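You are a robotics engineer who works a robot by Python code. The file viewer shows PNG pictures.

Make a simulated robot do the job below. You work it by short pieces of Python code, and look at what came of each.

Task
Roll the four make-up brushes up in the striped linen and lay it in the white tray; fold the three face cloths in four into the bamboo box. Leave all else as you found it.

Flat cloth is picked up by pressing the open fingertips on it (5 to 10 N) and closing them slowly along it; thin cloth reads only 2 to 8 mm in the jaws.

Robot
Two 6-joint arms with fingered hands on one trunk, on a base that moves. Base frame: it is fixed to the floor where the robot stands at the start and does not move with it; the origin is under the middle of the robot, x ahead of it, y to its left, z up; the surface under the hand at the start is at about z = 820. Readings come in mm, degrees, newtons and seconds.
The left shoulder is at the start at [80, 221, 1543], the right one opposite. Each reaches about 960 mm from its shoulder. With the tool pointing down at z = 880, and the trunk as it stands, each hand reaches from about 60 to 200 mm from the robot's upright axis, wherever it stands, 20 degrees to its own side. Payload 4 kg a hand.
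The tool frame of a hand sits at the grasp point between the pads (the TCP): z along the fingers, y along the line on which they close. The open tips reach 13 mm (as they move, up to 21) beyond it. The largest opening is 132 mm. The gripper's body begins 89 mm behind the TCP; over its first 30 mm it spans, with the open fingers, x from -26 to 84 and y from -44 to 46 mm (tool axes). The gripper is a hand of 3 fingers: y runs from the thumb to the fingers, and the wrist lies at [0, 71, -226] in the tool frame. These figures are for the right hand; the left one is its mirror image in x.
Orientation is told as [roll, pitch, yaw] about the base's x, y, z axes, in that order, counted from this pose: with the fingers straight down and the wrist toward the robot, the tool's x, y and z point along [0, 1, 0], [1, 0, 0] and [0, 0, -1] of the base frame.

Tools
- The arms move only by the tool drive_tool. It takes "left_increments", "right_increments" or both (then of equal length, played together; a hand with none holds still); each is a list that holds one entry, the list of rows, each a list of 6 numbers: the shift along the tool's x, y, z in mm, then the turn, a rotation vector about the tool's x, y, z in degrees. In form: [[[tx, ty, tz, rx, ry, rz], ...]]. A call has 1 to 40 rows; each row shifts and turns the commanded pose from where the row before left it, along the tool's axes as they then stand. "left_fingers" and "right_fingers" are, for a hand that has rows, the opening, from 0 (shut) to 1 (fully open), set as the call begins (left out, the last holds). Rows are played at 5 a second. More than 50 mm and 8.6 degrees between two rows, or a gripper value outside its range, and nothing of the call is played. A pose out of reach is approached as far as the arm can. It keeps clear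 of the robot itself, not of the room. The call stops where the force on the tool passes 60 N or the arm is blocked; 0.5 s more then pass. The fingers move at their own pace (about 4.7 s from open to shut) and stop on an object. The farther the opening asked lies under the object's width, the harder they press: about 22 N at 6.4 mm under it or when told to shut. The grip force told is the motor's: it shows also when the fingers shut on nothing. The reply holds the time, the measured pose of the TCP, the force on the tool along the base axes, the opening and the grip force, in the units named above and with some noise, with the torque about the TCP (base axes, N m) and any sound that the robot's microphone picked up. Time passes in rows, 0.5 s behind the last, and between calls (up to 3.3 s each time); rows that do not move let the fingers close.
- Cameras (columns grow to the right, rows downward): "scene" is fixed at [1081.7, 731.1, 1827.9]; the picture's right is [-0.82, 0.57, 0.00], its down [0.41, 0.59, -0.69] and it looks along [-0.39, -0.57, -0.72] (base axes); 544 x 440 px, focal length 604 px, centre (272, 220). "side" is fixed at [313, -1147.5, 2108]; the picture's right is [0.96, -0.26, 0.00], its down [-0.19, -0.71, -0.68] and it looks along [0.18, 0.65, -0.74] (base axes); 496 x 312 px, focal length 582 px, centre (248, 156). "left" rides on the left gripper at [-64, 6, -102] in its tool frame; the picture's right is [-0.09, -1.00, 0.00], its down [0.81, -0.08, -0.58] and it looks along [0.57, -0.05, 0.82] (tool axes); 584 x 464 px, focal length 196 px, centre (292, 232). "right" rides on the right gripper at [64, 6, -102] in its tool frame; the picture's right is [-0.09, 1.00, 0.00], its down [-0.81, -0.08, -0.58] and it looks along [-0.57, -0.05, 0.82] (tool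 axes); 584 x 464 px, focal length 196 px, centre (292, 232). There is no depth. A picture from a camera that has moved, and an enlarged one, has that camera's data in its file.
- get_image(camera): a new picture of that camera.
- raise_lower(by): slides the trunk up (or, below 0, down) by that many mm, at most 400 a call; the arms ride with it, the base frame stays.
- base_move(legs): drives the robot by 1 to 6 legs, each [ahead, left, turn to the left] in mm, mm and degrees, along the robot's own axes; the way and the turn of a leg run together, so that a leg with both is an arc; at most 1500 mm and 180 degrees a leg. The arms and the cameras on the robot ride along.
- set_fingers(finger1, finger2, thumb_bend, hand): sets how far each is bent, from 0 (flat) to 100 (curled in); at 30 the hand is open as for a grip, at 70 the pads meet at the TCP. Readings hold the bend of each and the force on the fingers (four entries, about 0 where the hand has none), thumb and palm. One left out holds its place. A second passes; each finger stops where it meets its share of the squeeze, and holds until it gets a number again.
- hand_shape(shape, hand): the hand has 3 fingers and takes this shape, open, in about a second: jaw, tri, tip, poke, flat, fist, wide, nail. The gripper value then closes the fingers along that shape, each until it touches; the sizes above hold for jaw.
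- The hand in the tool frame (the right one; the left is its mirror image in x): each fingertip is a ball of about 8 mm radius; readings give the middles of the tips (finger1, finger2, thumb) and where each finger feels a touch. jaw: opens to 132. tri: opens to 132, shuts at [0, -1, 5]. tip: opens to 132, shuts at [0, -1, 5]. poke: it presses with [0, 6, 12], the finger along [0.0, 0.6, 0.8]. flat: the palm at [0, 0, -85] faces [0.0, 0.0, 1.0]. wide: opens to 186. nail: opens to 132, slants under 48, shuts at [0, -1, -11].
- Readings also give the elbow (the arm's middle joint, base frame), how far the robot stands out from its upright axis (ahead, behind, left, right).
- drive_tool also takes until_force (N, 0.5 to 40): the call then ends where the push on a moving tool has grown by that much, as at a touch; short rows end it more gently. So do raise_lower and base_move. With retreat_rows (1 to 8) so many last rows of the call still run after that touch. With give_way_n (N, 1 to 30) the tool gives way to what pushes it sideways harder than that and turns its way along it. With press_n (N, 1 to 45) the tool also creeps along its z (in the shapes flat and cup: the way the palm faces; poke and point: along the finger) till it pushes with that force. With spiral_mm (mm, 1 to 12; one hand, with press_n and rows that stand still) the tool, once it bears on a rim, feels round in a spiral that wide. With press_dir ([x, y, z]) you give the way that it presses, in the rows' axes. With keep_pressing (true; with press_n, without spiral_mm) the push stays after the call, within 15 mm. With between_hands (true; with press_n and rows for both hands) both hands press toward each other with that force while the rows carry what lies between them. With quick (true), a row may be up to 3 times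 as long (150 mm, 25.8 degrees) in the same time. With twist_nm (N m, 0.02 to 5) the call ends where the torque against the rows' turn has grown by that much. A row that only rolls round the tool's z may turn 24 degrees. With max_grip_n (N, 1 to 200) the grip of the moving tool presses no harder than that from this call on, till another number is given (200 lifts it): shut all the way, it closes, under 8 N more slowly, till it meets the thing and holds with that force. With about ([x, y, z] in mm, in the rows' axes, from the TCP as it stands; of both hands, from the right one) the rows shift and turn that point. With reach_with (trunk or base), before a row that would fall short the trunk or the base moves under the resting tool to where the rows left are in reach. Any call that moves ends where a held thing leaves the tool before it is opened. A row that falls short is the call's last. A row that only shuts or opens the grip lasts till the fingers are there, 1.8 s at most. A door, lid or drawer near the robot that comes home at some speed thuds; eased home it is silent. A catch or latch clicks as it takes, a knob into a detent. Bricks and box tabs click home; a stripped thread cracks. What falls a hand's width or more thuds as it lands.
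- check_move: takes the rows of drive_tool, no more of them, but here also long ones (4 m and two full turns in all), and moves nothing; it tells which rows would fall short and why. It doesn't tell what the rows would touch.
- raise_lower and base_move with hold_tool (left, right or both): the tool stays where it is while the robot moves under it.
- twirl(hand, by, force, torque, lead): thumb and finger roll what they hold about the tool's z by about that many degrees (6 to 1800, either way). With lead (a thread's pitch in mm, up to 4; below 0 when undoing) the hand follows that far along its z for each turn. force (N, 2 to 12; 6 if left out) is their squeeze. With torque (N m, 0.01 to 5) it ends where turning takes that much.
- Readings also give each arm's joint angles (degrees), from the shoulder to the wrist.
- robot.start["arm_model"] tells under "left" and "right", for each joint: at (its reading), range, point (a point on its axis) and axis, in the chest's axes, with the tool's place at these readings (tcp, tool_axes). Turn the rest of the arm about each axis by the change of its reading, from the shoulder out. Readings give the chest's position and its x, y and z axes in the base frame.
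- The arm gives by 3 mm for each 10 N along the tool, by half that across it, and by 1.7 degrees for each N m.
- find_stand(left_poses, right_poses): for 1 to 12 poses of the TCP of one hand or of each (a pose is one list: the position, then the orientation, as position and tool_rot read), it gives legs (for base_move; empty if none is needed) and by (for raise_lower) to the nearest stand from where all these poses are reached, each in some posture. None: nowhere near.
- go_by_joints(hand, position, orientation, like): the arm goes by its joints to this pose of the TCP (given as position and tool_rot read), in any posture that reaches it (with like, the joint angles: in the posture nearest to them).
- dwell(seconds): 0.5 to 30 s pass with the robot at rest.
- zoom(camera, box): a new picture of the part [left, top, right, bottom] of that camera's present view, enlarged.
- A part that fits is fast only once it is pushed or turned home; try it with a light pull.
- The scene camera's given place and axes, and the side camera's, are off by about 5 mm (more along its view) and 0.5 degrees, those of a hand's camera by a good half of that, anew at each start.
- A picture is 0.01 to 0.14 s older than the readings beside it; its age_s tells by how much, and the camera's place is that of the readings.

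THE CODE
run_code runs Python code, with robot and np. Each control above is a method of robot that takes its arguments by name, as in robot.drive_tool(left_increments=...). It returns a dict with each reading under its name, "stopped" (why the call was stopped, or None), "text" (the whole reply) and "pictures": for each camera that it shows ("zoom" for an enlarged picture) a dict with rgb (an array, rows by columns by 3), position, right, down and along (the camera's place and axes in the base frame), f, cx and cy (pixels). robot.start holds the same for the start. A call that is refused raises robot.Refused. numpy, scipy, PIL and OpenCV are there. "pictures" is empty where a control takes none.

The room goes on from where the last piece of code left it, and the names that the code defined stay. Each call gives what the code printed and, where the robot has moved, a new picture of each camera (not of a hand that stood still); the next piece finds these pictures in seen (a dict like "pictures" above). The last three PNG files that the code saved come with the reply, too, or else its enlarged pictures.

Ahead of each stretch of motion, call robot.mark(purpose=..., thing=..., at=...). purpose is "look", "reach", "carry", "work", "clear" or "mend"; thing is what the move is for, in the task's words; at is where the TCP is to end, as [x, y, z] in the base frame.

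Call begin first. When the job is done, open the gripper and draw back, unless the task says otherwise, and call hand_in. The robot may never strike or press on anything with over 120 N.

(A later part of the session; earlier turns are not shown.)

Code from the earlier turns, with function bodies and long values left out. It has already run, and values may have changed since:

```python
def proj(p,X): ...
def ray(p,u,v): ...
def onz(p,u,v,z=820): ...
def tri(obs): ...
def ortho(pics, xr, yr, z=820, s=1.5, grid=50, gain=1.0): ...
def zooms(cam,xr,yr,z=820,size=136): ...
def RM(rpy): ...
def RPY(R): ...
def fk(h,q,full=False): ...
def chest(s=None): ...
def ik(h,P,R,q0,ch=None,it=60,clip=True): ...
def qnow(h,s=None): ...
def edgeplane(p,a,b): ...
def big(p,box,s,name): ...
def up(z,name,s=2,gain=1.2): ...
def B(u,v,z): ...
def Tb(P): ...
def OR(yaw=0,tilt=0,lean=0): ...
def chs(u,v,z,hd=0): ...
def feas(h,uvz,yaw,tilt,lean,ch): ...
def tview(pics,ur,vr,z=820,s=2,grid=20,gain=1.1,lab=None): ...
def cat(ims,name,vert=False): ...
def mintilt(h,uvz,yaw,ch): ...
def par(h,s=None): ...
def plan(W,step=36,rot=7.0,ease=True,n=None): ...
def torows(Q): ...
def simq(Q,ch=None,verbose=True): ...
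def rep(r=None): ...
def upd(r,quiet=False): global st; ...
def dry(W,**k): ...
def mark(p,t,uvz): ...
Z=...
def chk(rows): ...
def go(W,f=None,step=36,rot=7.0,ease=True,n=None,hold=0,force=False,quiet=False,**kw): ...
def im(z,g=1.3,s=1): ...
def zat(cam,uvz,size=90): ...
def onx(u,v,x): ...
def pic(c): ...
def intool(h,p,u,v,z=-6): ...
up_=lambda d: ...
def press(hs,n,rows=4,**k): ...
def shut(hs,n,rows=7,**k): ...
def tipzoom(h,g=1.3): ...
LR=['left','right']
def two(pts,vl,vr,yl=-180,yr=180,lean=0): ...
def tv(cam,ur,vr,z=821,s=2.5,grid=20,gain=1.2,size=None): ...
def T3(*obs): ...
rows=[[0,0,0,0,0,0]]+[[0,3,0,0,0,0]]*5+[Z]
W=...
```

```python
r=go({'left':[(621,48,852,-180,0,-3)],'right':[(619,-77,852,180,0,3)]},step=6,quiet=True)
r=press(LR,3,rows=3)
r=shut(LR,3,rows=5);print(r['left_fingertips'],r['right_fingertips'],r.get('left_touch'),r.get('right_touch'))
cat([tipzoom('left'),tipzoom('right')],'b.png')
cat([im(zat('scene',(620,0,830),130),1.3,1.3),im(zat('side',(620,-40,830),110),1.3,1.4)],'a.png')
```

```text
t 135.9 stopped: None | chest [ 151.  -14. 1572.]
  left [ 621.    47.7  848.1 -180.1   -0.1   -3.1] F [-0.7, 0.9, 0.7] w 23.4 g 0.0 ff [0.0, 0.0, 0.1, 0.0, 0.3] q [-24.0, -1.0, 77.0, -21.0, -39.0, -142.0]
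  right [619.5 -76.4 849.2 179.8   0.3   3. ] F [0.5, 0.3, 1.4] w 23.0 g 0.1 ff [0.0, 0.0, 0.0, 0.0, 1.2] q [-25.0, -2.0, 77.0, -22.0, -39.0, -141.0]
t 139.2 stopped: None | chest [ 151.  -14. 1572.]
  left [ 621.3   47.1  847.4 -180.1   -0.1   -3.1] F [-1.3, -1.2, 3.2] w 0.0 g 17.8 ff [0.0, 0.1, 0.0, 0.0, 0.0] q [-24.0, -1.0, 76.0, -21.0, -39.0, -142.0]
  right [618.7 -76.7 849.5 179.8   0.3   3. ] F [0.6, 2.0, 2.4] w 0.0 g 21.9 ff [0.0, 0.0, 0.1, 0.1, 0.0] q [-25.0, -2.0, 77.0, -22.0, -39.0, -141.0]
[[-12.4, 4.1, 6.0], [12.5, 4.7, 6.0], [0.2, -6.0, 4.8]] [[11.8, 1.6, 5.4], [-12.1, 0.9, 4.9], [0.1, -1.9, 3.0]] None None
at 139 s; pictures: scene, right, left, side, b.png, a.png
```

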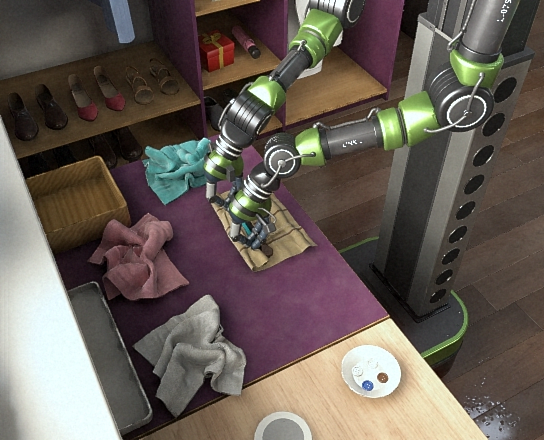

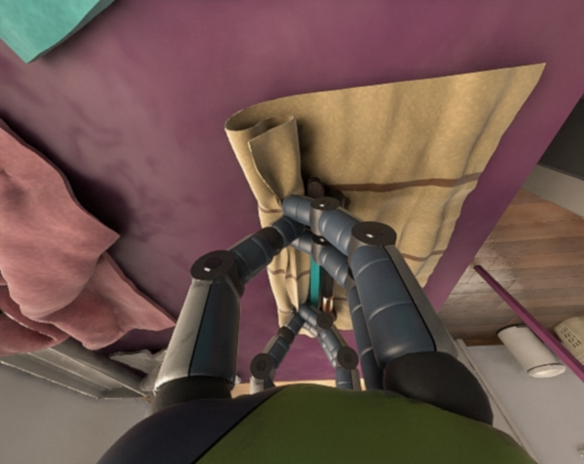

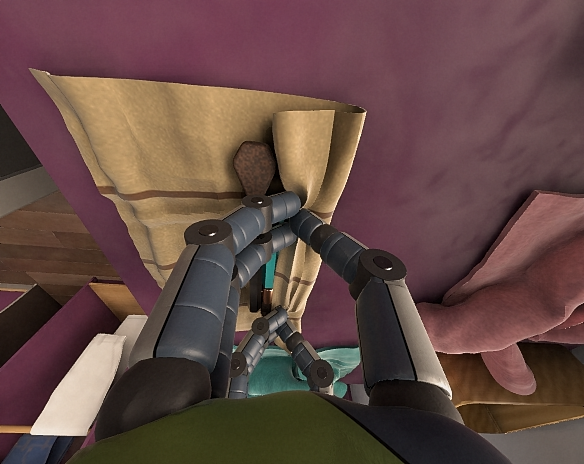

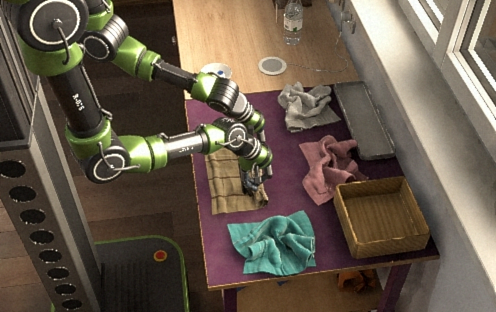

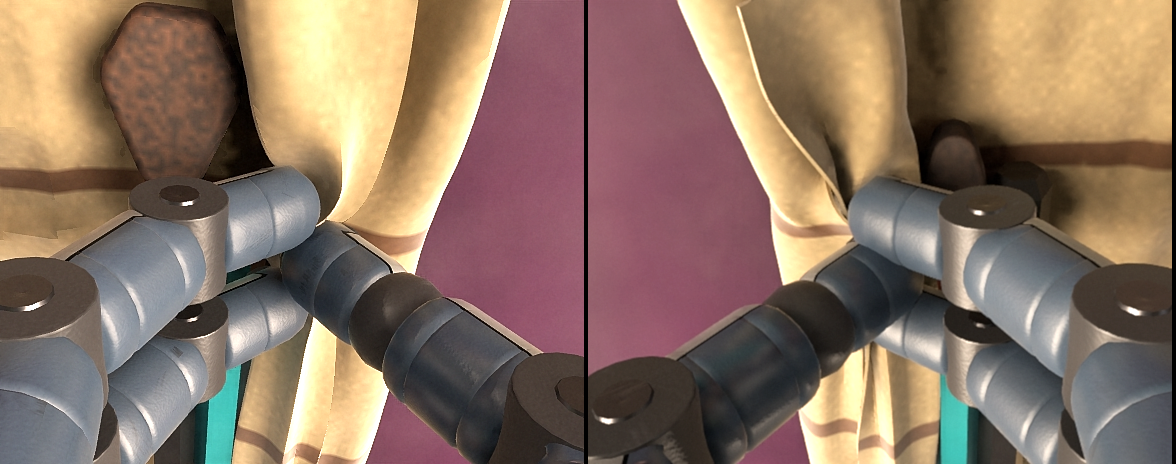

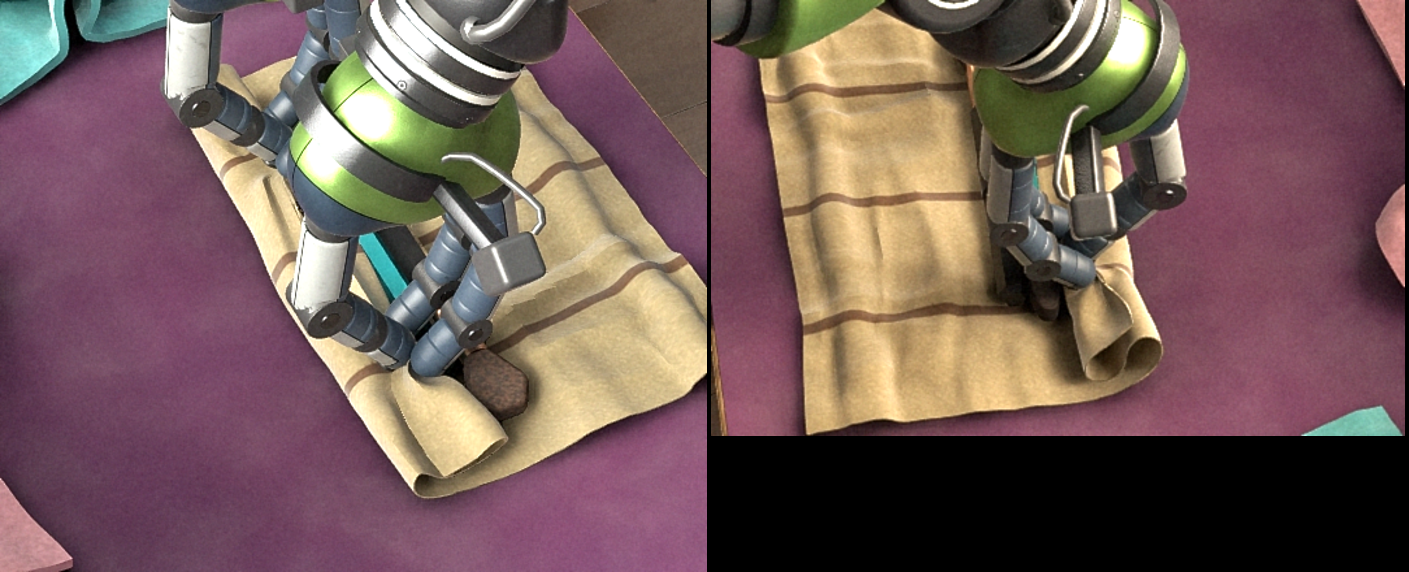

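```python
r=go({'left':[(624,48,866,-180,0,-3)],'right':[(622,-77,867,180,0,3)]},step=5)
cat([tipzoom('left'),tipzoom('right')],'b.png')
cat([im(zat('scene',(620,0,830),130),1.3,1.3),im(zat('side',(620,-40,830),110),1.3,1.4)],'a.png')
```

```text
t 140.6 stopped: None | chest [ 152.  -14. 1572.]
  left [ 623.8   48.4  865.  -180.1   -0.1   -3.1] F [-0.4, 0.6, -0.9] w 0.0 g 21.8 ff [0.1, 0.1, 0.1, 0.1, 0.1] q [-24.0, -2.0, 80.0, -20.0, -42.0, -144.0]
  right [622.1 -77.1 866.  180.3   0.1   2.9] F [0.3, 0.1, -0.1] w 0.0 g 22.0 ff [0.0, 0.0, 0.0, 0.0, 0.0] q [-25.0, -2.0, 81.0, -20.0, -42.0, -144.0]
at 141 s; pictures: scene, right, left, side, b.png, a.png
```

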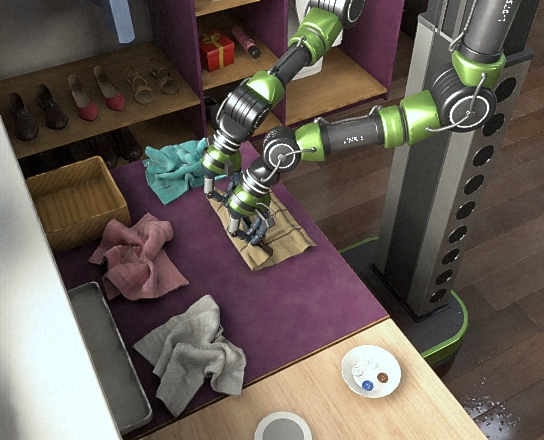

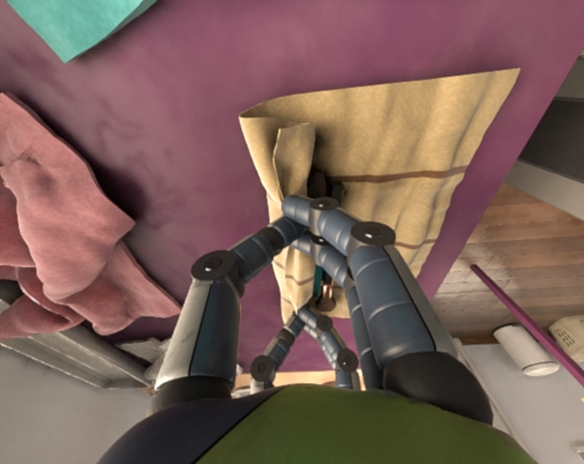

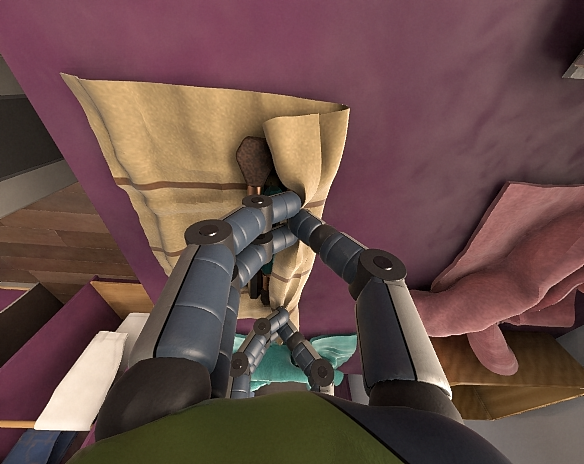

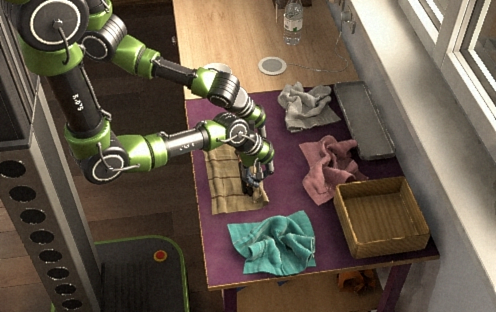

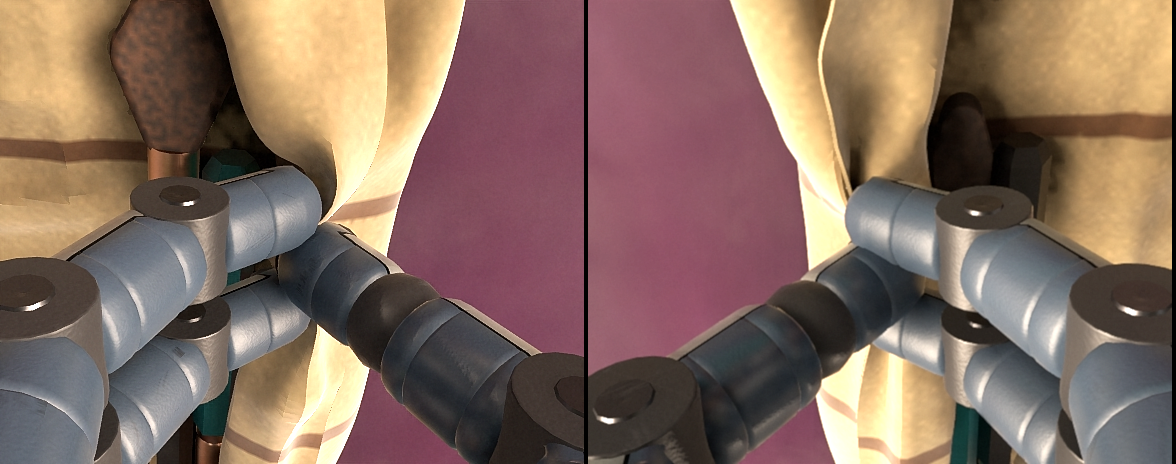

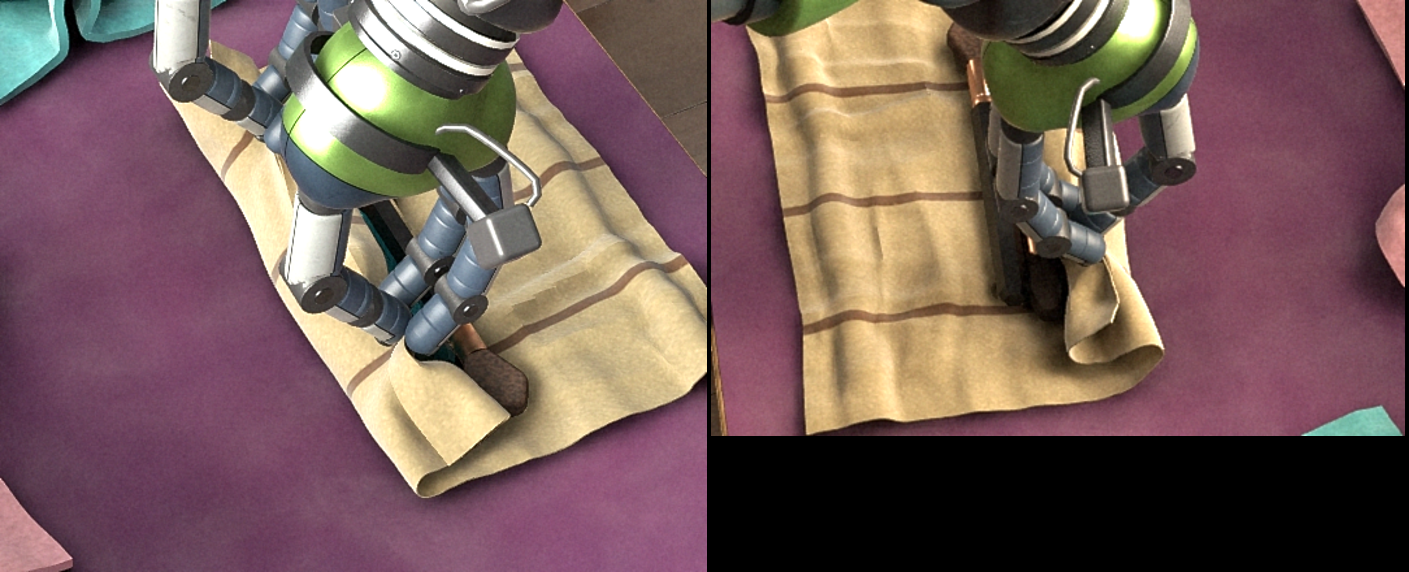

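```python
mark('work','roll the brushes up in the striped linen',(590,-77,870))
r=go({'left':[(622,48,877,-180,0,-3),(613,48,886,-180,3,-3)],'right':[(620,-77,877,180,0,3),(611,-77,886,180,3,3)]},step=5)
cat([tipzoom('left'),tipzoom('right')],'b.png')
cat([im(zat('scene',(620,20,830),120),1.3,1.3),im(zat('side',(620,-60,830),90),1.4,1.4)],'a.png')
```

```text
t 142.5 stopped: None | chest [ 152.  -14. 1572.]
  left [ 613.1   47.9  885.8 -179.6    3.3   -2.8] F [-0.2, 0.1, -0.8] w 0.0 g 22.5 ff [0.1, 0.0, 0.0, 0.0, 0.0] q [-26.0, -6.0, 87.0, -24.0, -43.0, -140.0]
  right [611.5 -77.  886.1 179.9   2.6   2.9] F [0.9, -0.4, 0.2] w 0.0 g 22.1 ff [0.0, 0.0, 0.0, 0.0, 0.1] q [-26.0, -6.0, 87.0, -22.0, -44.0, -142.0]
at 143 s; pictures: scene, right, left, side, b.png, a.png
```

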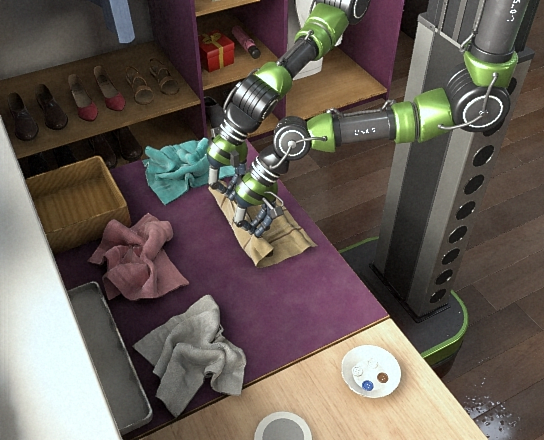

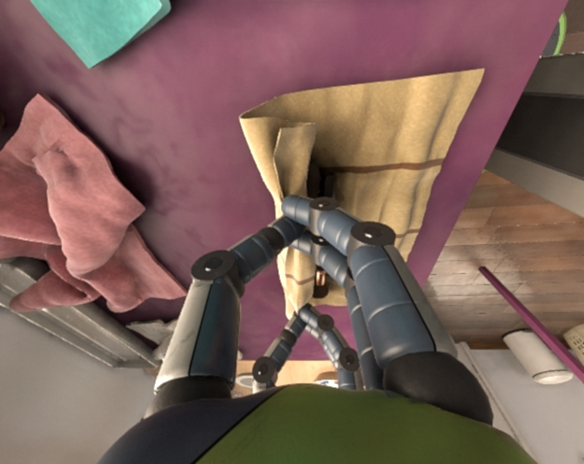

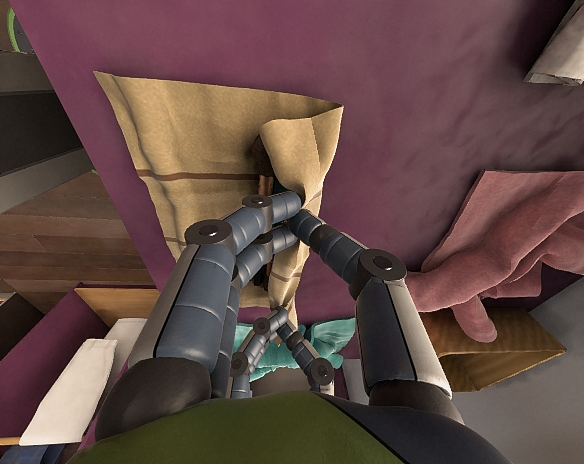

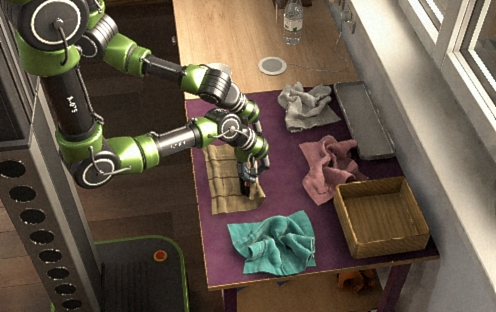

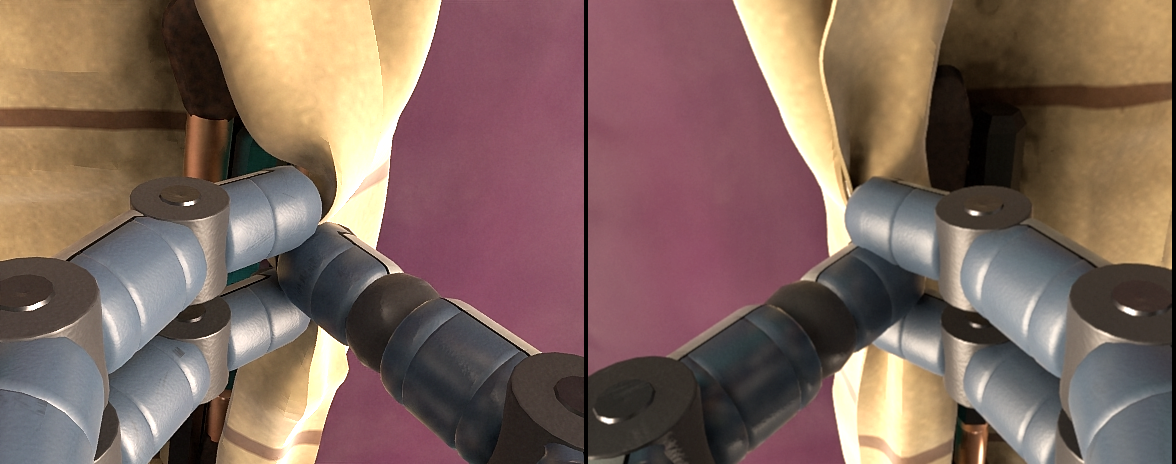

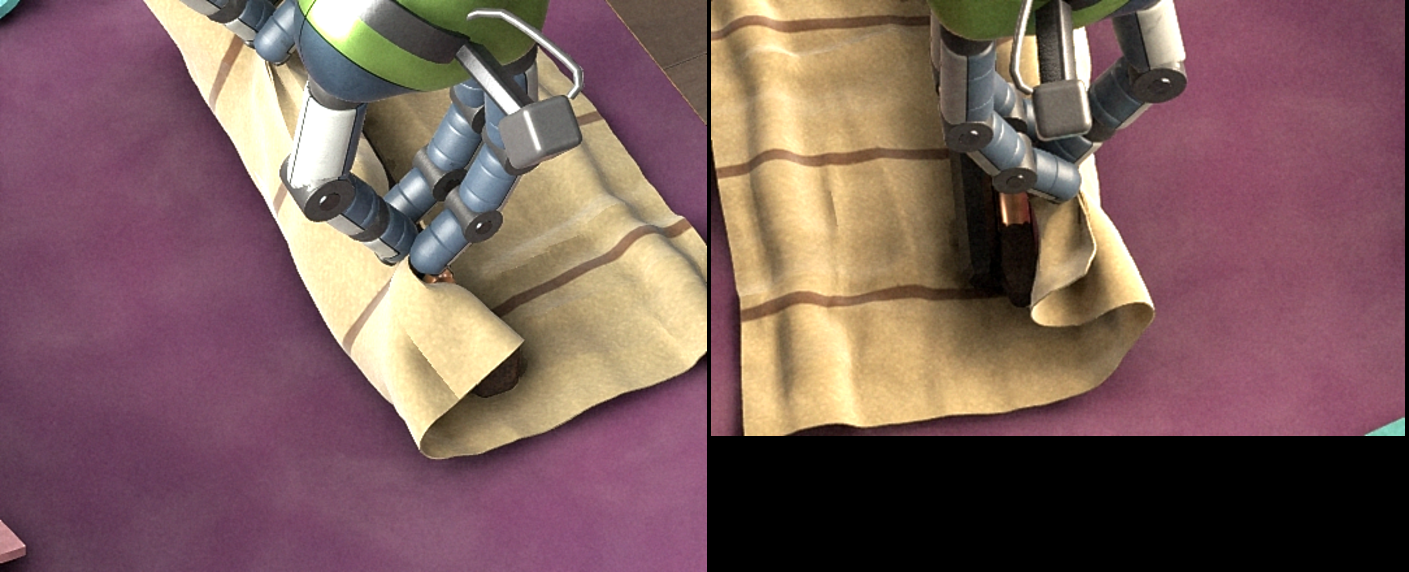

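```python
cat([tv('scene',(480,680),(-170,140),z=826,s=2.2),tv('side',(480,680),(-170,140),z=826,s=2.2)],'a.png')
cat([tv('left',(540,680),(-40,130),z=828,s=3.4,grid=10,gain=1.6),tv('right',(540,680),(-160,10),z=828,s=3.4,grid=10,gain=1.6)],'b.png')
```

```text
at 143 s; pictures: a.png, b.png
```

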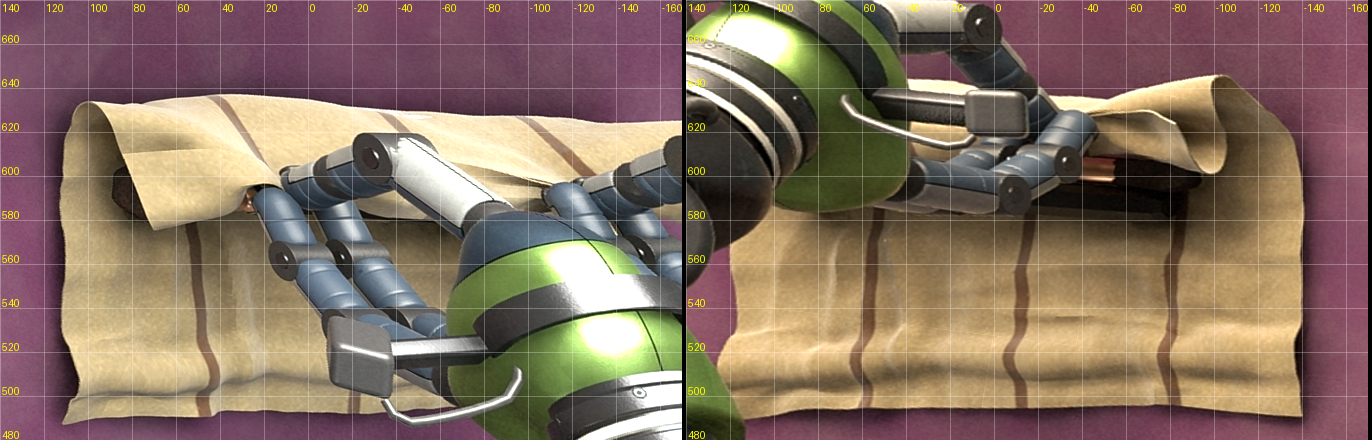

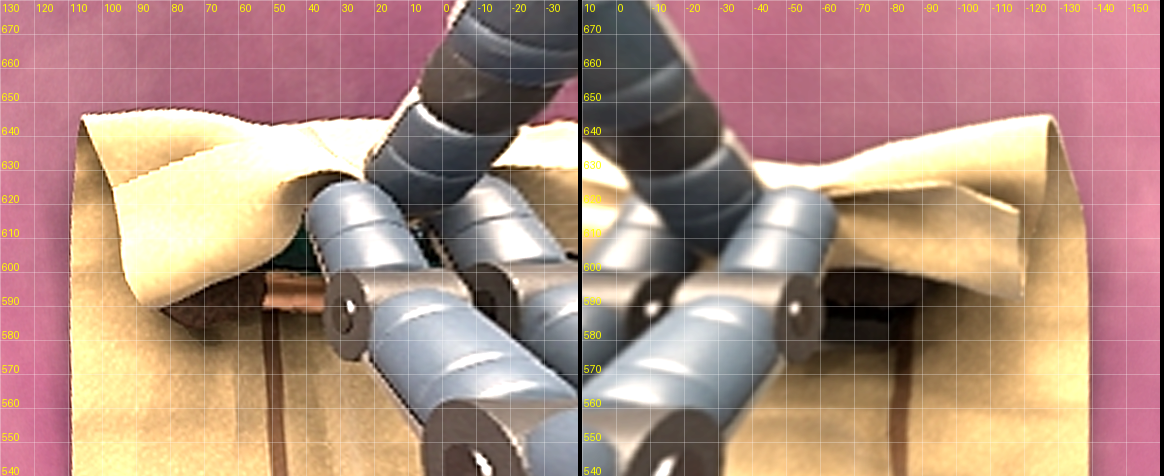

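```python
W={'left':[(602,48,884,-180,8,-3),(591,48,874,-180,13,-3),(585,48,862,-180,16,-3)],'right':[(599,-77,884,180,8,3),(588,-77,874,180,13,3),(582,-77,862,180,16,3)]}
r=go(W,step=6,rot=3)
cat([tipzoom('left'),tipzoom('right')],'b.png')
cat([im(zat('scene',(600,20,830),120),1.3,1.3),im(zat('side',(600,-60,830),90),1.4,1.4)],'a.png')
```

```text
t 144.9 stopped: None | chest [ 151.  -14. 1572.]
  left [ 584.8   48.1  862.  -180.2   16.    -3.2] F [-0.4, -0.7, 0.1] w 0.0 g 21.7 ff [0.0, 0.0, 0.0, 0.0, 0.1] q [-33.0, -13.0, 86.0, -53.0, -31.0, -110.0]
  right [582.  -76.6 862.2 180.   16.1   3.2] F [0.8, -1.1, 0.7] w 0.0 g 21.8 ff [0.0, 0.0, 0.0, 0.0, 0.0] q [-34.0, -13.0, 86.0, -53.0, -32.0, -110.0]
at 145 s; pictures: scene, right, left, side, b.png, a.png
```

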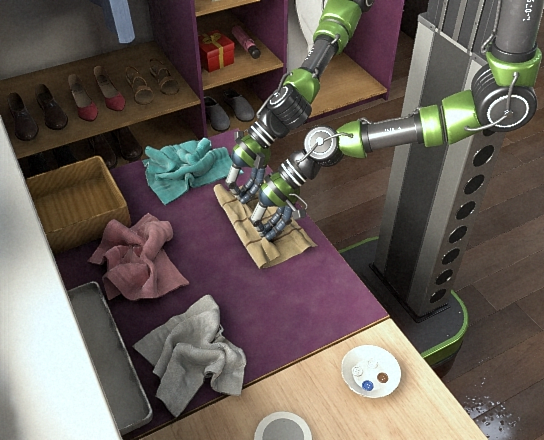

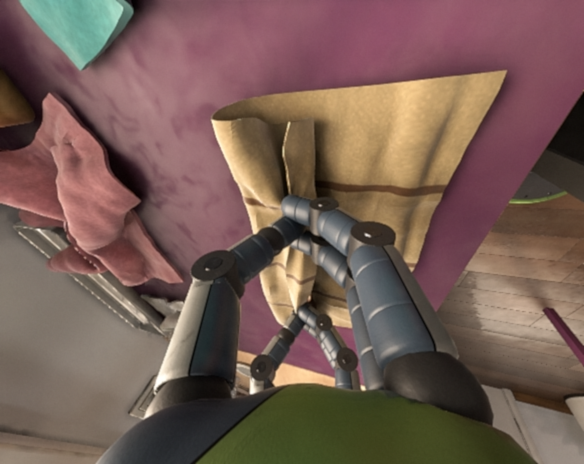

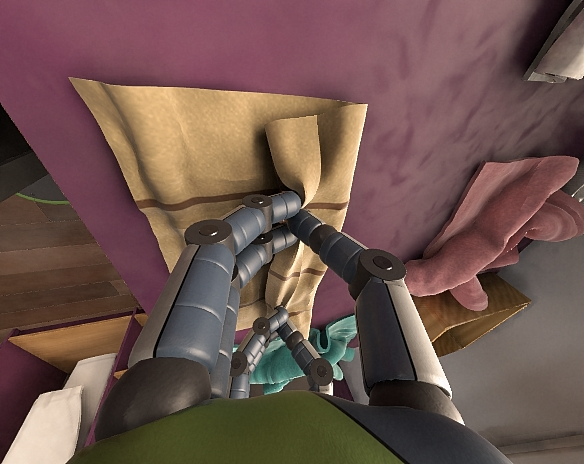

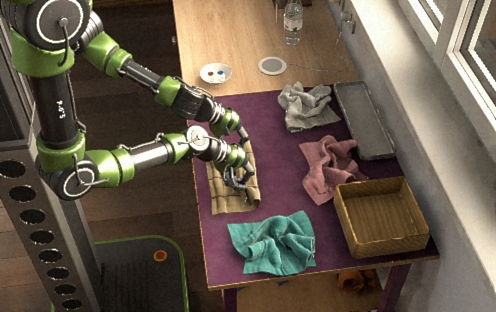

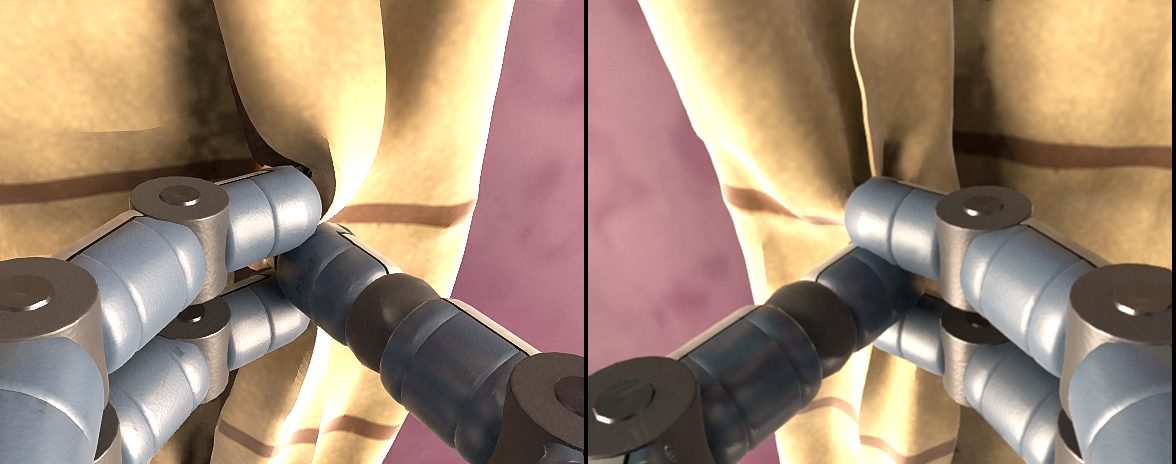

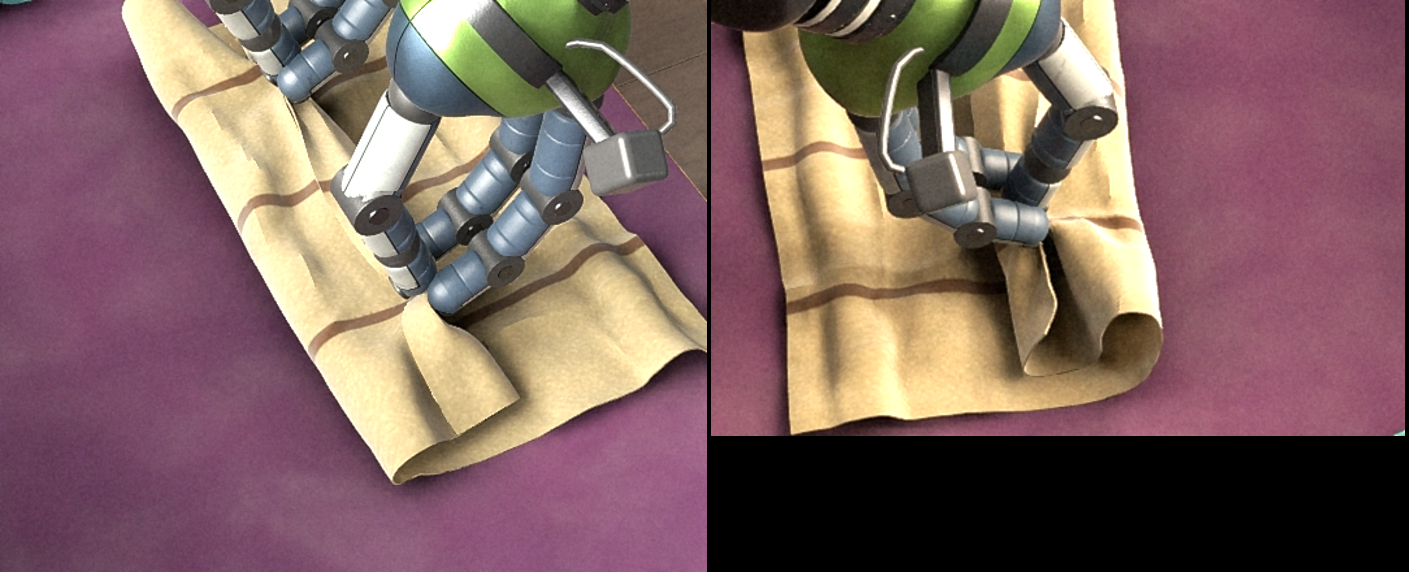

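```python
r=upd(robot.drive_tool(left_increments=[[Z]*5],right_increments=[[Z]*5],left_fingers=25/132,right_fingers=25/132),True)
mark('reach','near edge of the striped linen',(515,-90,836))
W={'left':[(578,50,874,-180,13,-3),(545,58,872,-180,5,-1),(518,64,852,-180,0,0)],'right':[(575,-79,874,180,13,3),(545,-85,872,180,5,1),(518,-90,852,180,0,0)]}
r=go(W,step=14,rot=4)
cat([tv('left',(460,670),(-30,130),z=822,s=3,grid=10),tv('right',(460,670),(-160,0),z=822,s=3,grid=10)],'b.png')
cat([im(zat('scene',(580,20,830),130),1.3,1.3),im(zat('side',(580,-60,830),100),1.4,1.4)],'a.png')
```

```text
t 148.9 stopped: None | chest [ 150.  -14. 1572.]
  left [ 517.8   64.   851.8 -180.2    0.1   -0. ] F [-0.6, 0.4, -0.8] w 24.8 g 0.0 ff [0.0, 0.0, 0.0, 0.1, 0.0] q [-33.0, -15.0, 91.0, -30.0, -44.0, -131.0]
  right [517.8 -90.  851.9 180.    0.1   0. ] F [0.7, 0.6, 0.0] w 23.8 g 0.2 ff [0.0, 0.1, 0.1, 0.0, 0.0] q [-34.0, -15.0, 90.0, -30.0, -45.0, -130.0]
at 149 s; pictures: scene, right, left, side, b.png, a.png
```

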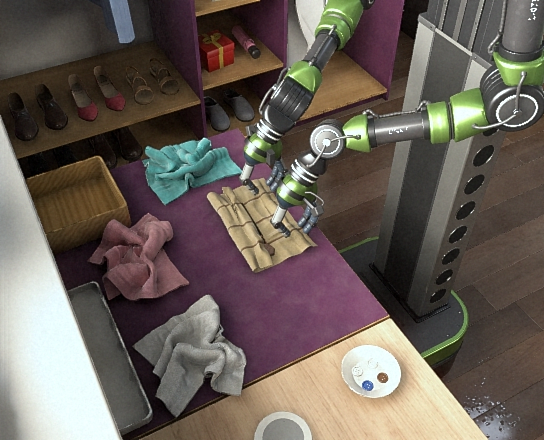

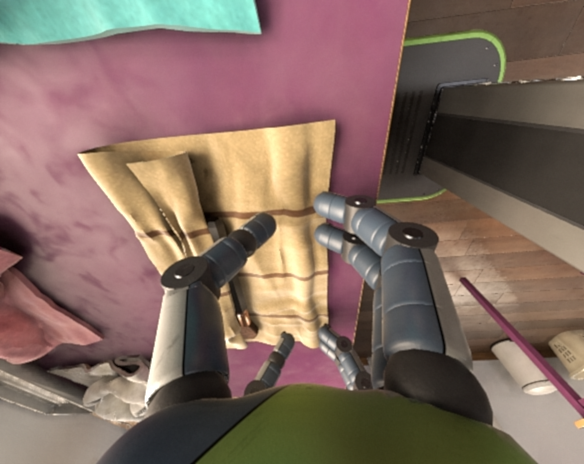

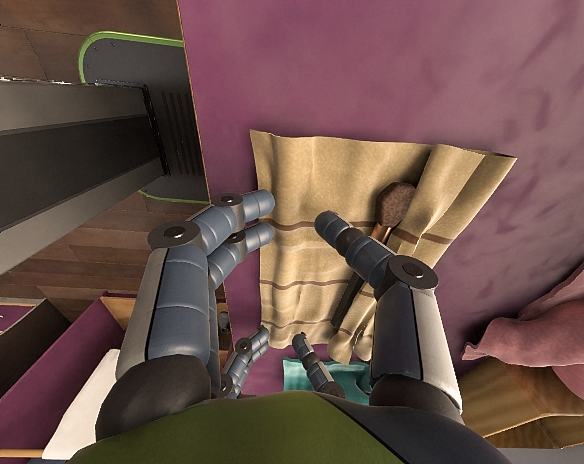

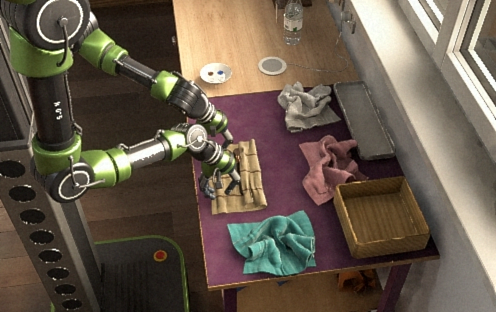

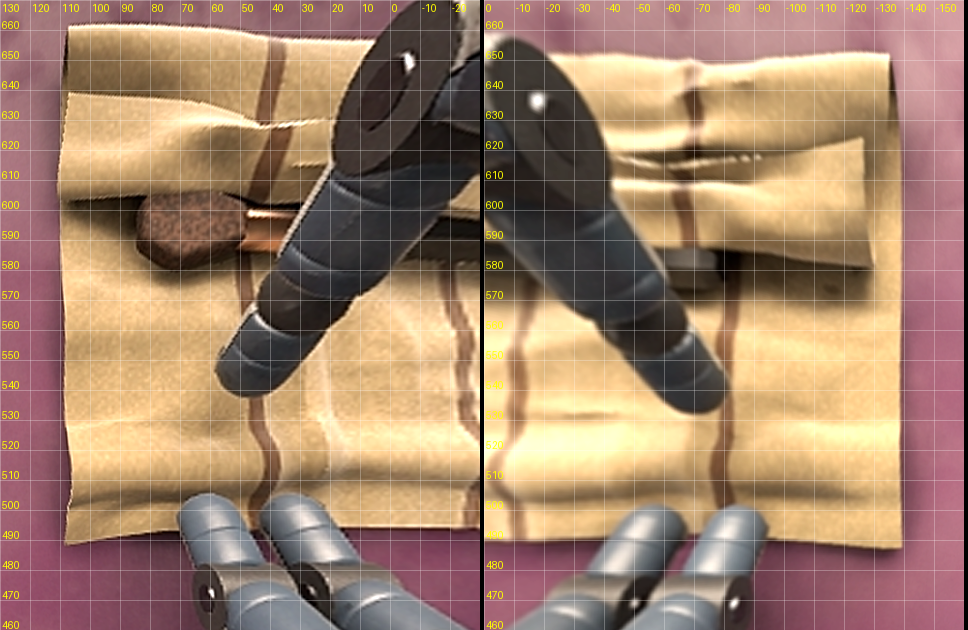

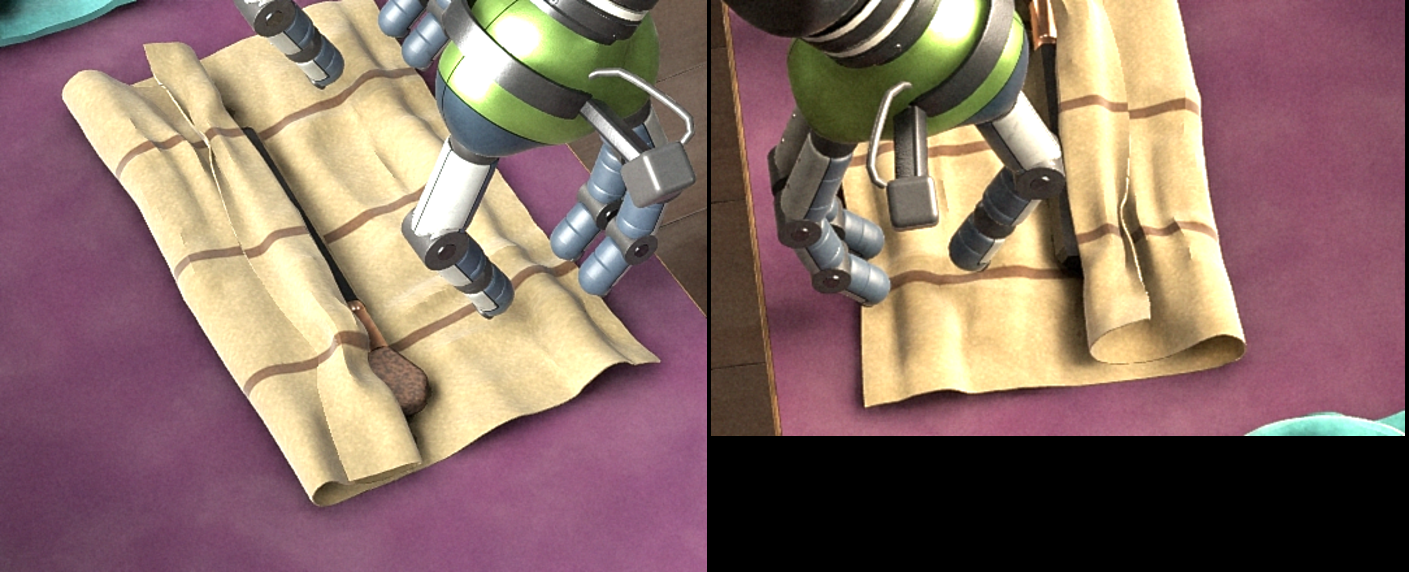

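```python
mark('work','gather the brushes into the fold of the striped linen',(608,-22,835))
W={'right':[(530,-84,868,180,0,0),(590,-35,874,180,0,0),(607,-22,862,180,0,0),(607,-22,850,180,0,0)],
   'left':[(517,72,854,-180,0,0),(516,92,856,-179,0,0),(516,98,856,-179,0,0),(516,98,856,-179,0,0)]}
r=go(W,step=14,f={'right':76})
tv('right',(530,690),(-160,100),z=829,s=3.2,grid=10).save('a.png')
```

```text
t 151.6 stopped: None | chest [ 151.  -14. 1572.]
  left [ 516.    98.4  856.1 -178.6   -0.2   -0.1] F [-0.4, -0.2, -0.6] w 24.8 g 0.0 ff [0.0, 0.0, 0.0, 0.0, 0.0] q [-27.0, -18.0, 94.0, -27.0, -42.0, -137.0]
  right [606.6 -21.4 849.8 180.   -0.1  -0.1] F [0.7, 0.1, 0.4] w 77.4 g 0.0 ff [0.0, 0.0, 0.0, 0.1, 0.0] q [-35.0, 2.0, 73.0, -31.0, -45.0, -129.0]
at 152 s; pictures: scene, right, left, side, a.png
```

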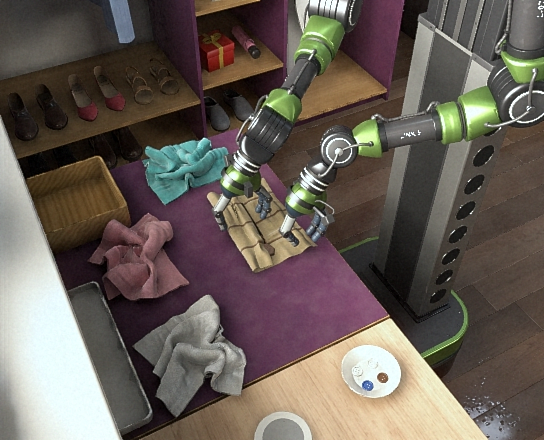

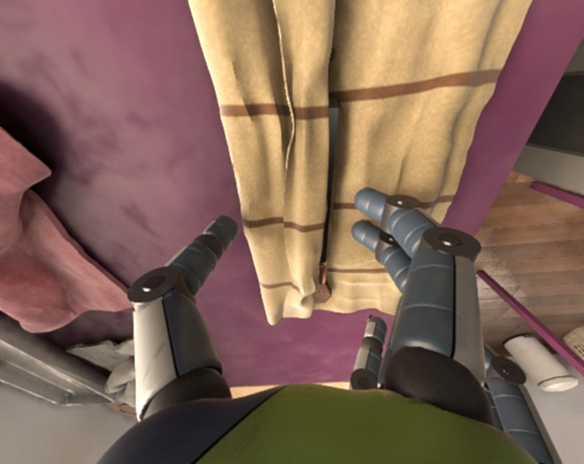

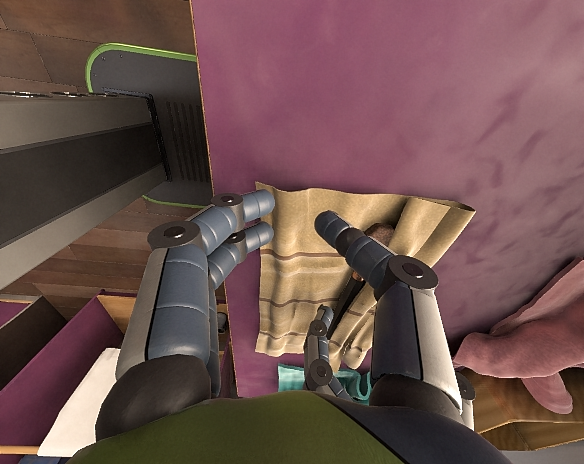

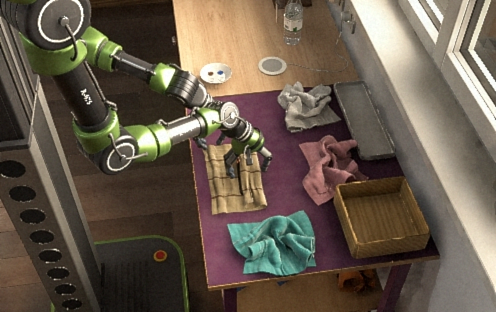

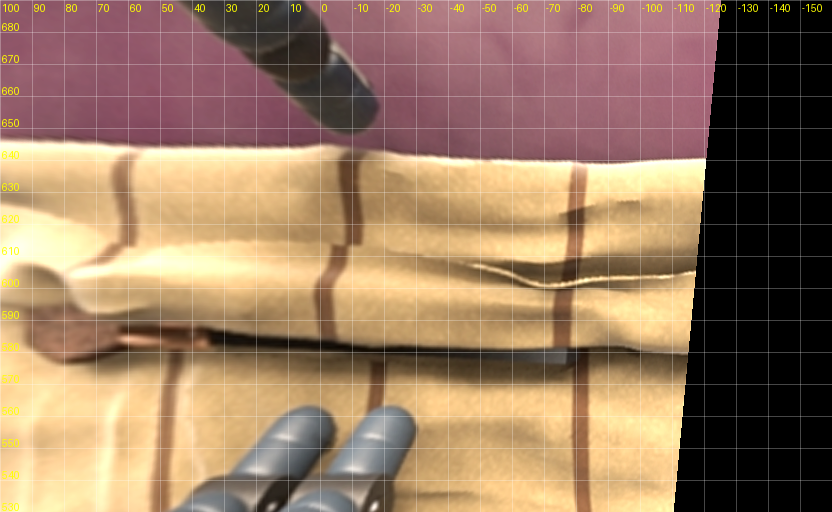

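```python
r=go({'right':[(612,-22,836,180,0,0)]},step=6,f={'right':66},quiet=True)
r=press(['right'],5,rows=2)
r=upd(robot.drive_tool(right_increments=[[Z]*9],right_fingers=30/132,max_grip_n=16,press_n=6));print(r['right_fingertips'],r.get('right_touch'))
cat([im(zat('scene',(610,0,830),130),1.3,1.3),im(zat('side',(610,-40,830),110),1.3,1.4)],'a.png')
```

```text
t 153.8 stopped: None | chest [ 151.  -14. 1572.]
  left [ 516.    98.3  856.2 -178.6   -0.1   -0.1] F [-0.3, -0.3, -0.5] w 24.8 g 0.2 ff [0.0, 0.0, 0.0, 0.0, 0.0] q [-27.0, -18.0, 94.0, -27.0, -42.0, -137.0]
  right [612.3 -22.3 834.4 180.   -0.1  -0.1] F [0.0, -0.2, 2.5] w 65.5 g 0.1 ff [0.1, 0.0, 0.1, 0.1, 0.1] q [-34.0, 4.0, 68.0, -32.0, -42.0, -127.0]
t 156.4 stopped: None | chest [ 150.  -13. 1572.]
  left [ 516.    98.3  856.3 -178.6   -0.1   -0.1] F [-0.4, -0.2, -0.6] w 24.8 g 0.0 ff [0.0, 0.1, 0.1, 0.1, 0.0] q [-27.0, -18.0, 94.0, -27.0, -42.0, -137.0]
  right [612.1 -22.2 834.2 180.   -0.2   0. ] F [-0.9, -0.4, 7.3] w 38.5 g 16.0 ff [7.2, 6.8, 0.1, 0.0, 0.8] q [-34.0, 4.0, 68.0, -32.0, -42.0, -128.0]
[[12.4, 28.1, 4.8], [-12.3, 27.3, 5.5], [0.0, -25.1, 3.0]] [[11.7, 21.9, 5.4], [-10.9, 21.9, 3.3], [-0.2, -17.0, 3.5]]
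at 156 s; pictures: scene, right, side, a.png
```

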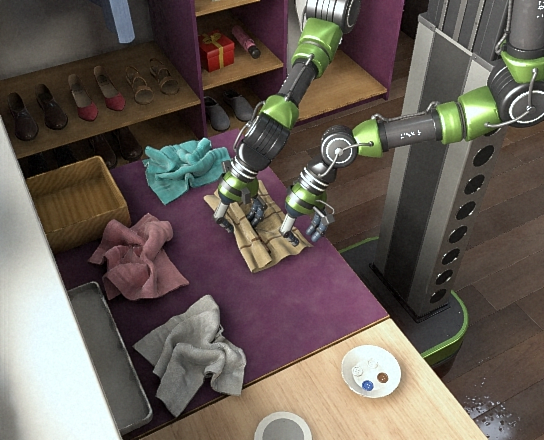

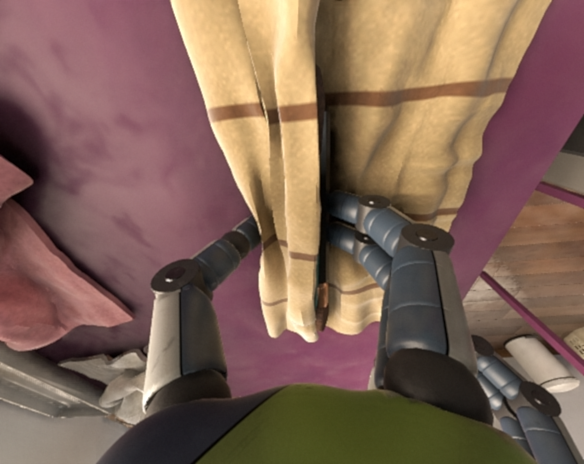

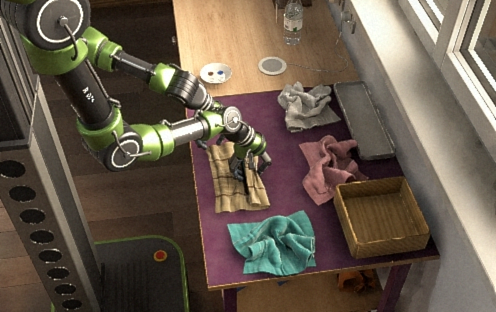

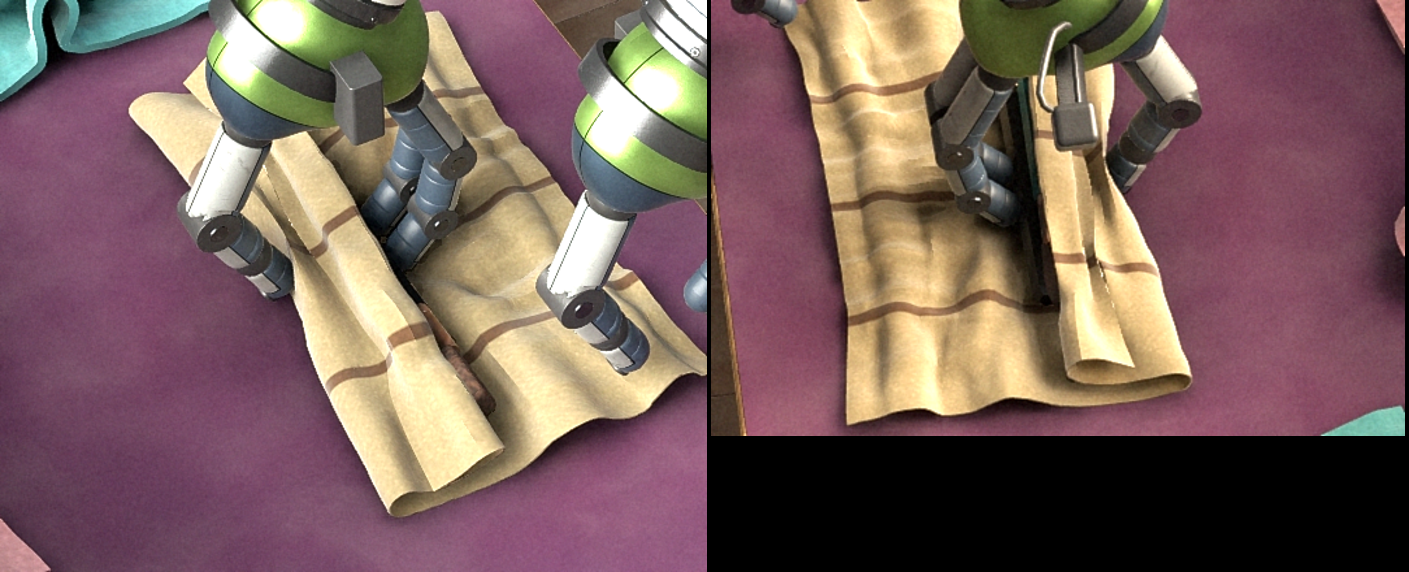

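```python
r=upd(robot.drive_tool(right_increments=[[up_(1.5),up_(1.5),up_(.5),Z,Z,Z]],right_fingers=54/132,max_grip_n=200),True)
mark('reach','near edge of the striped linen',(520,-90,836))
W={'right':[(611,-22,858,180,0,0),(598,-30,878,180,0,0),(545,-75,872,180,0,0),(521,-88,852,180,0,0)],
   'left':[(516,98,856,-179,0,0),(516,96,856,-179,0,0),(516,76,854,-180,0,0),(516,64,852,-180,0,0)]}
Q,rows=plan(W,step=14)
r=upd(robot.drive_tool(left_increments=[rows['left'][:3]],right_increments=[rows['right'][:3]]),True)
r=upd(robot.drive_tool(left_increments=[rows['left'][3:]],right_increments=[rows['right'][3:]],left_fingers=17/132,right_fingers=17/132))
cat([tv('left',(460,670),(-30,130),z=822,s=3,grid=10),tv('right',(460,670),(-160,0),z=822,s=3,grid=10)],'b.png')
cat([im(zat('scene',(590,20,830),130),1.3,1.3),im(zat('side',(590,-60,830),100),1.4,1.4)],'a.png')
```

```text
t 161.5 stopped: None | chest [ 150.  -14. 1572.]
  left [ 515.6   64.1  852.  -180.1   -0.1    0.4] F [-0.6, 0.3, -0.2] w 17.6 g 0.1 ff [0.1, 0.1, 0.1, 0.0, 0.1] q [-34.0, -15.0, 91.0, -31.0, -45.0, -130.0]
  right [521.2 -88.4 852.3 180.   -0.   -0.1] F [0.8, 0.0, 0.0] w 17.3 g 0.0 ff [0.0, 0.1, 0.1, 0.0, 0.0] q [-34.0, -14.0, 90.0, -30.0, -45.0, -131.0]
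at 161 s; pictures: scene, right, left, side, b.png, a.png
```

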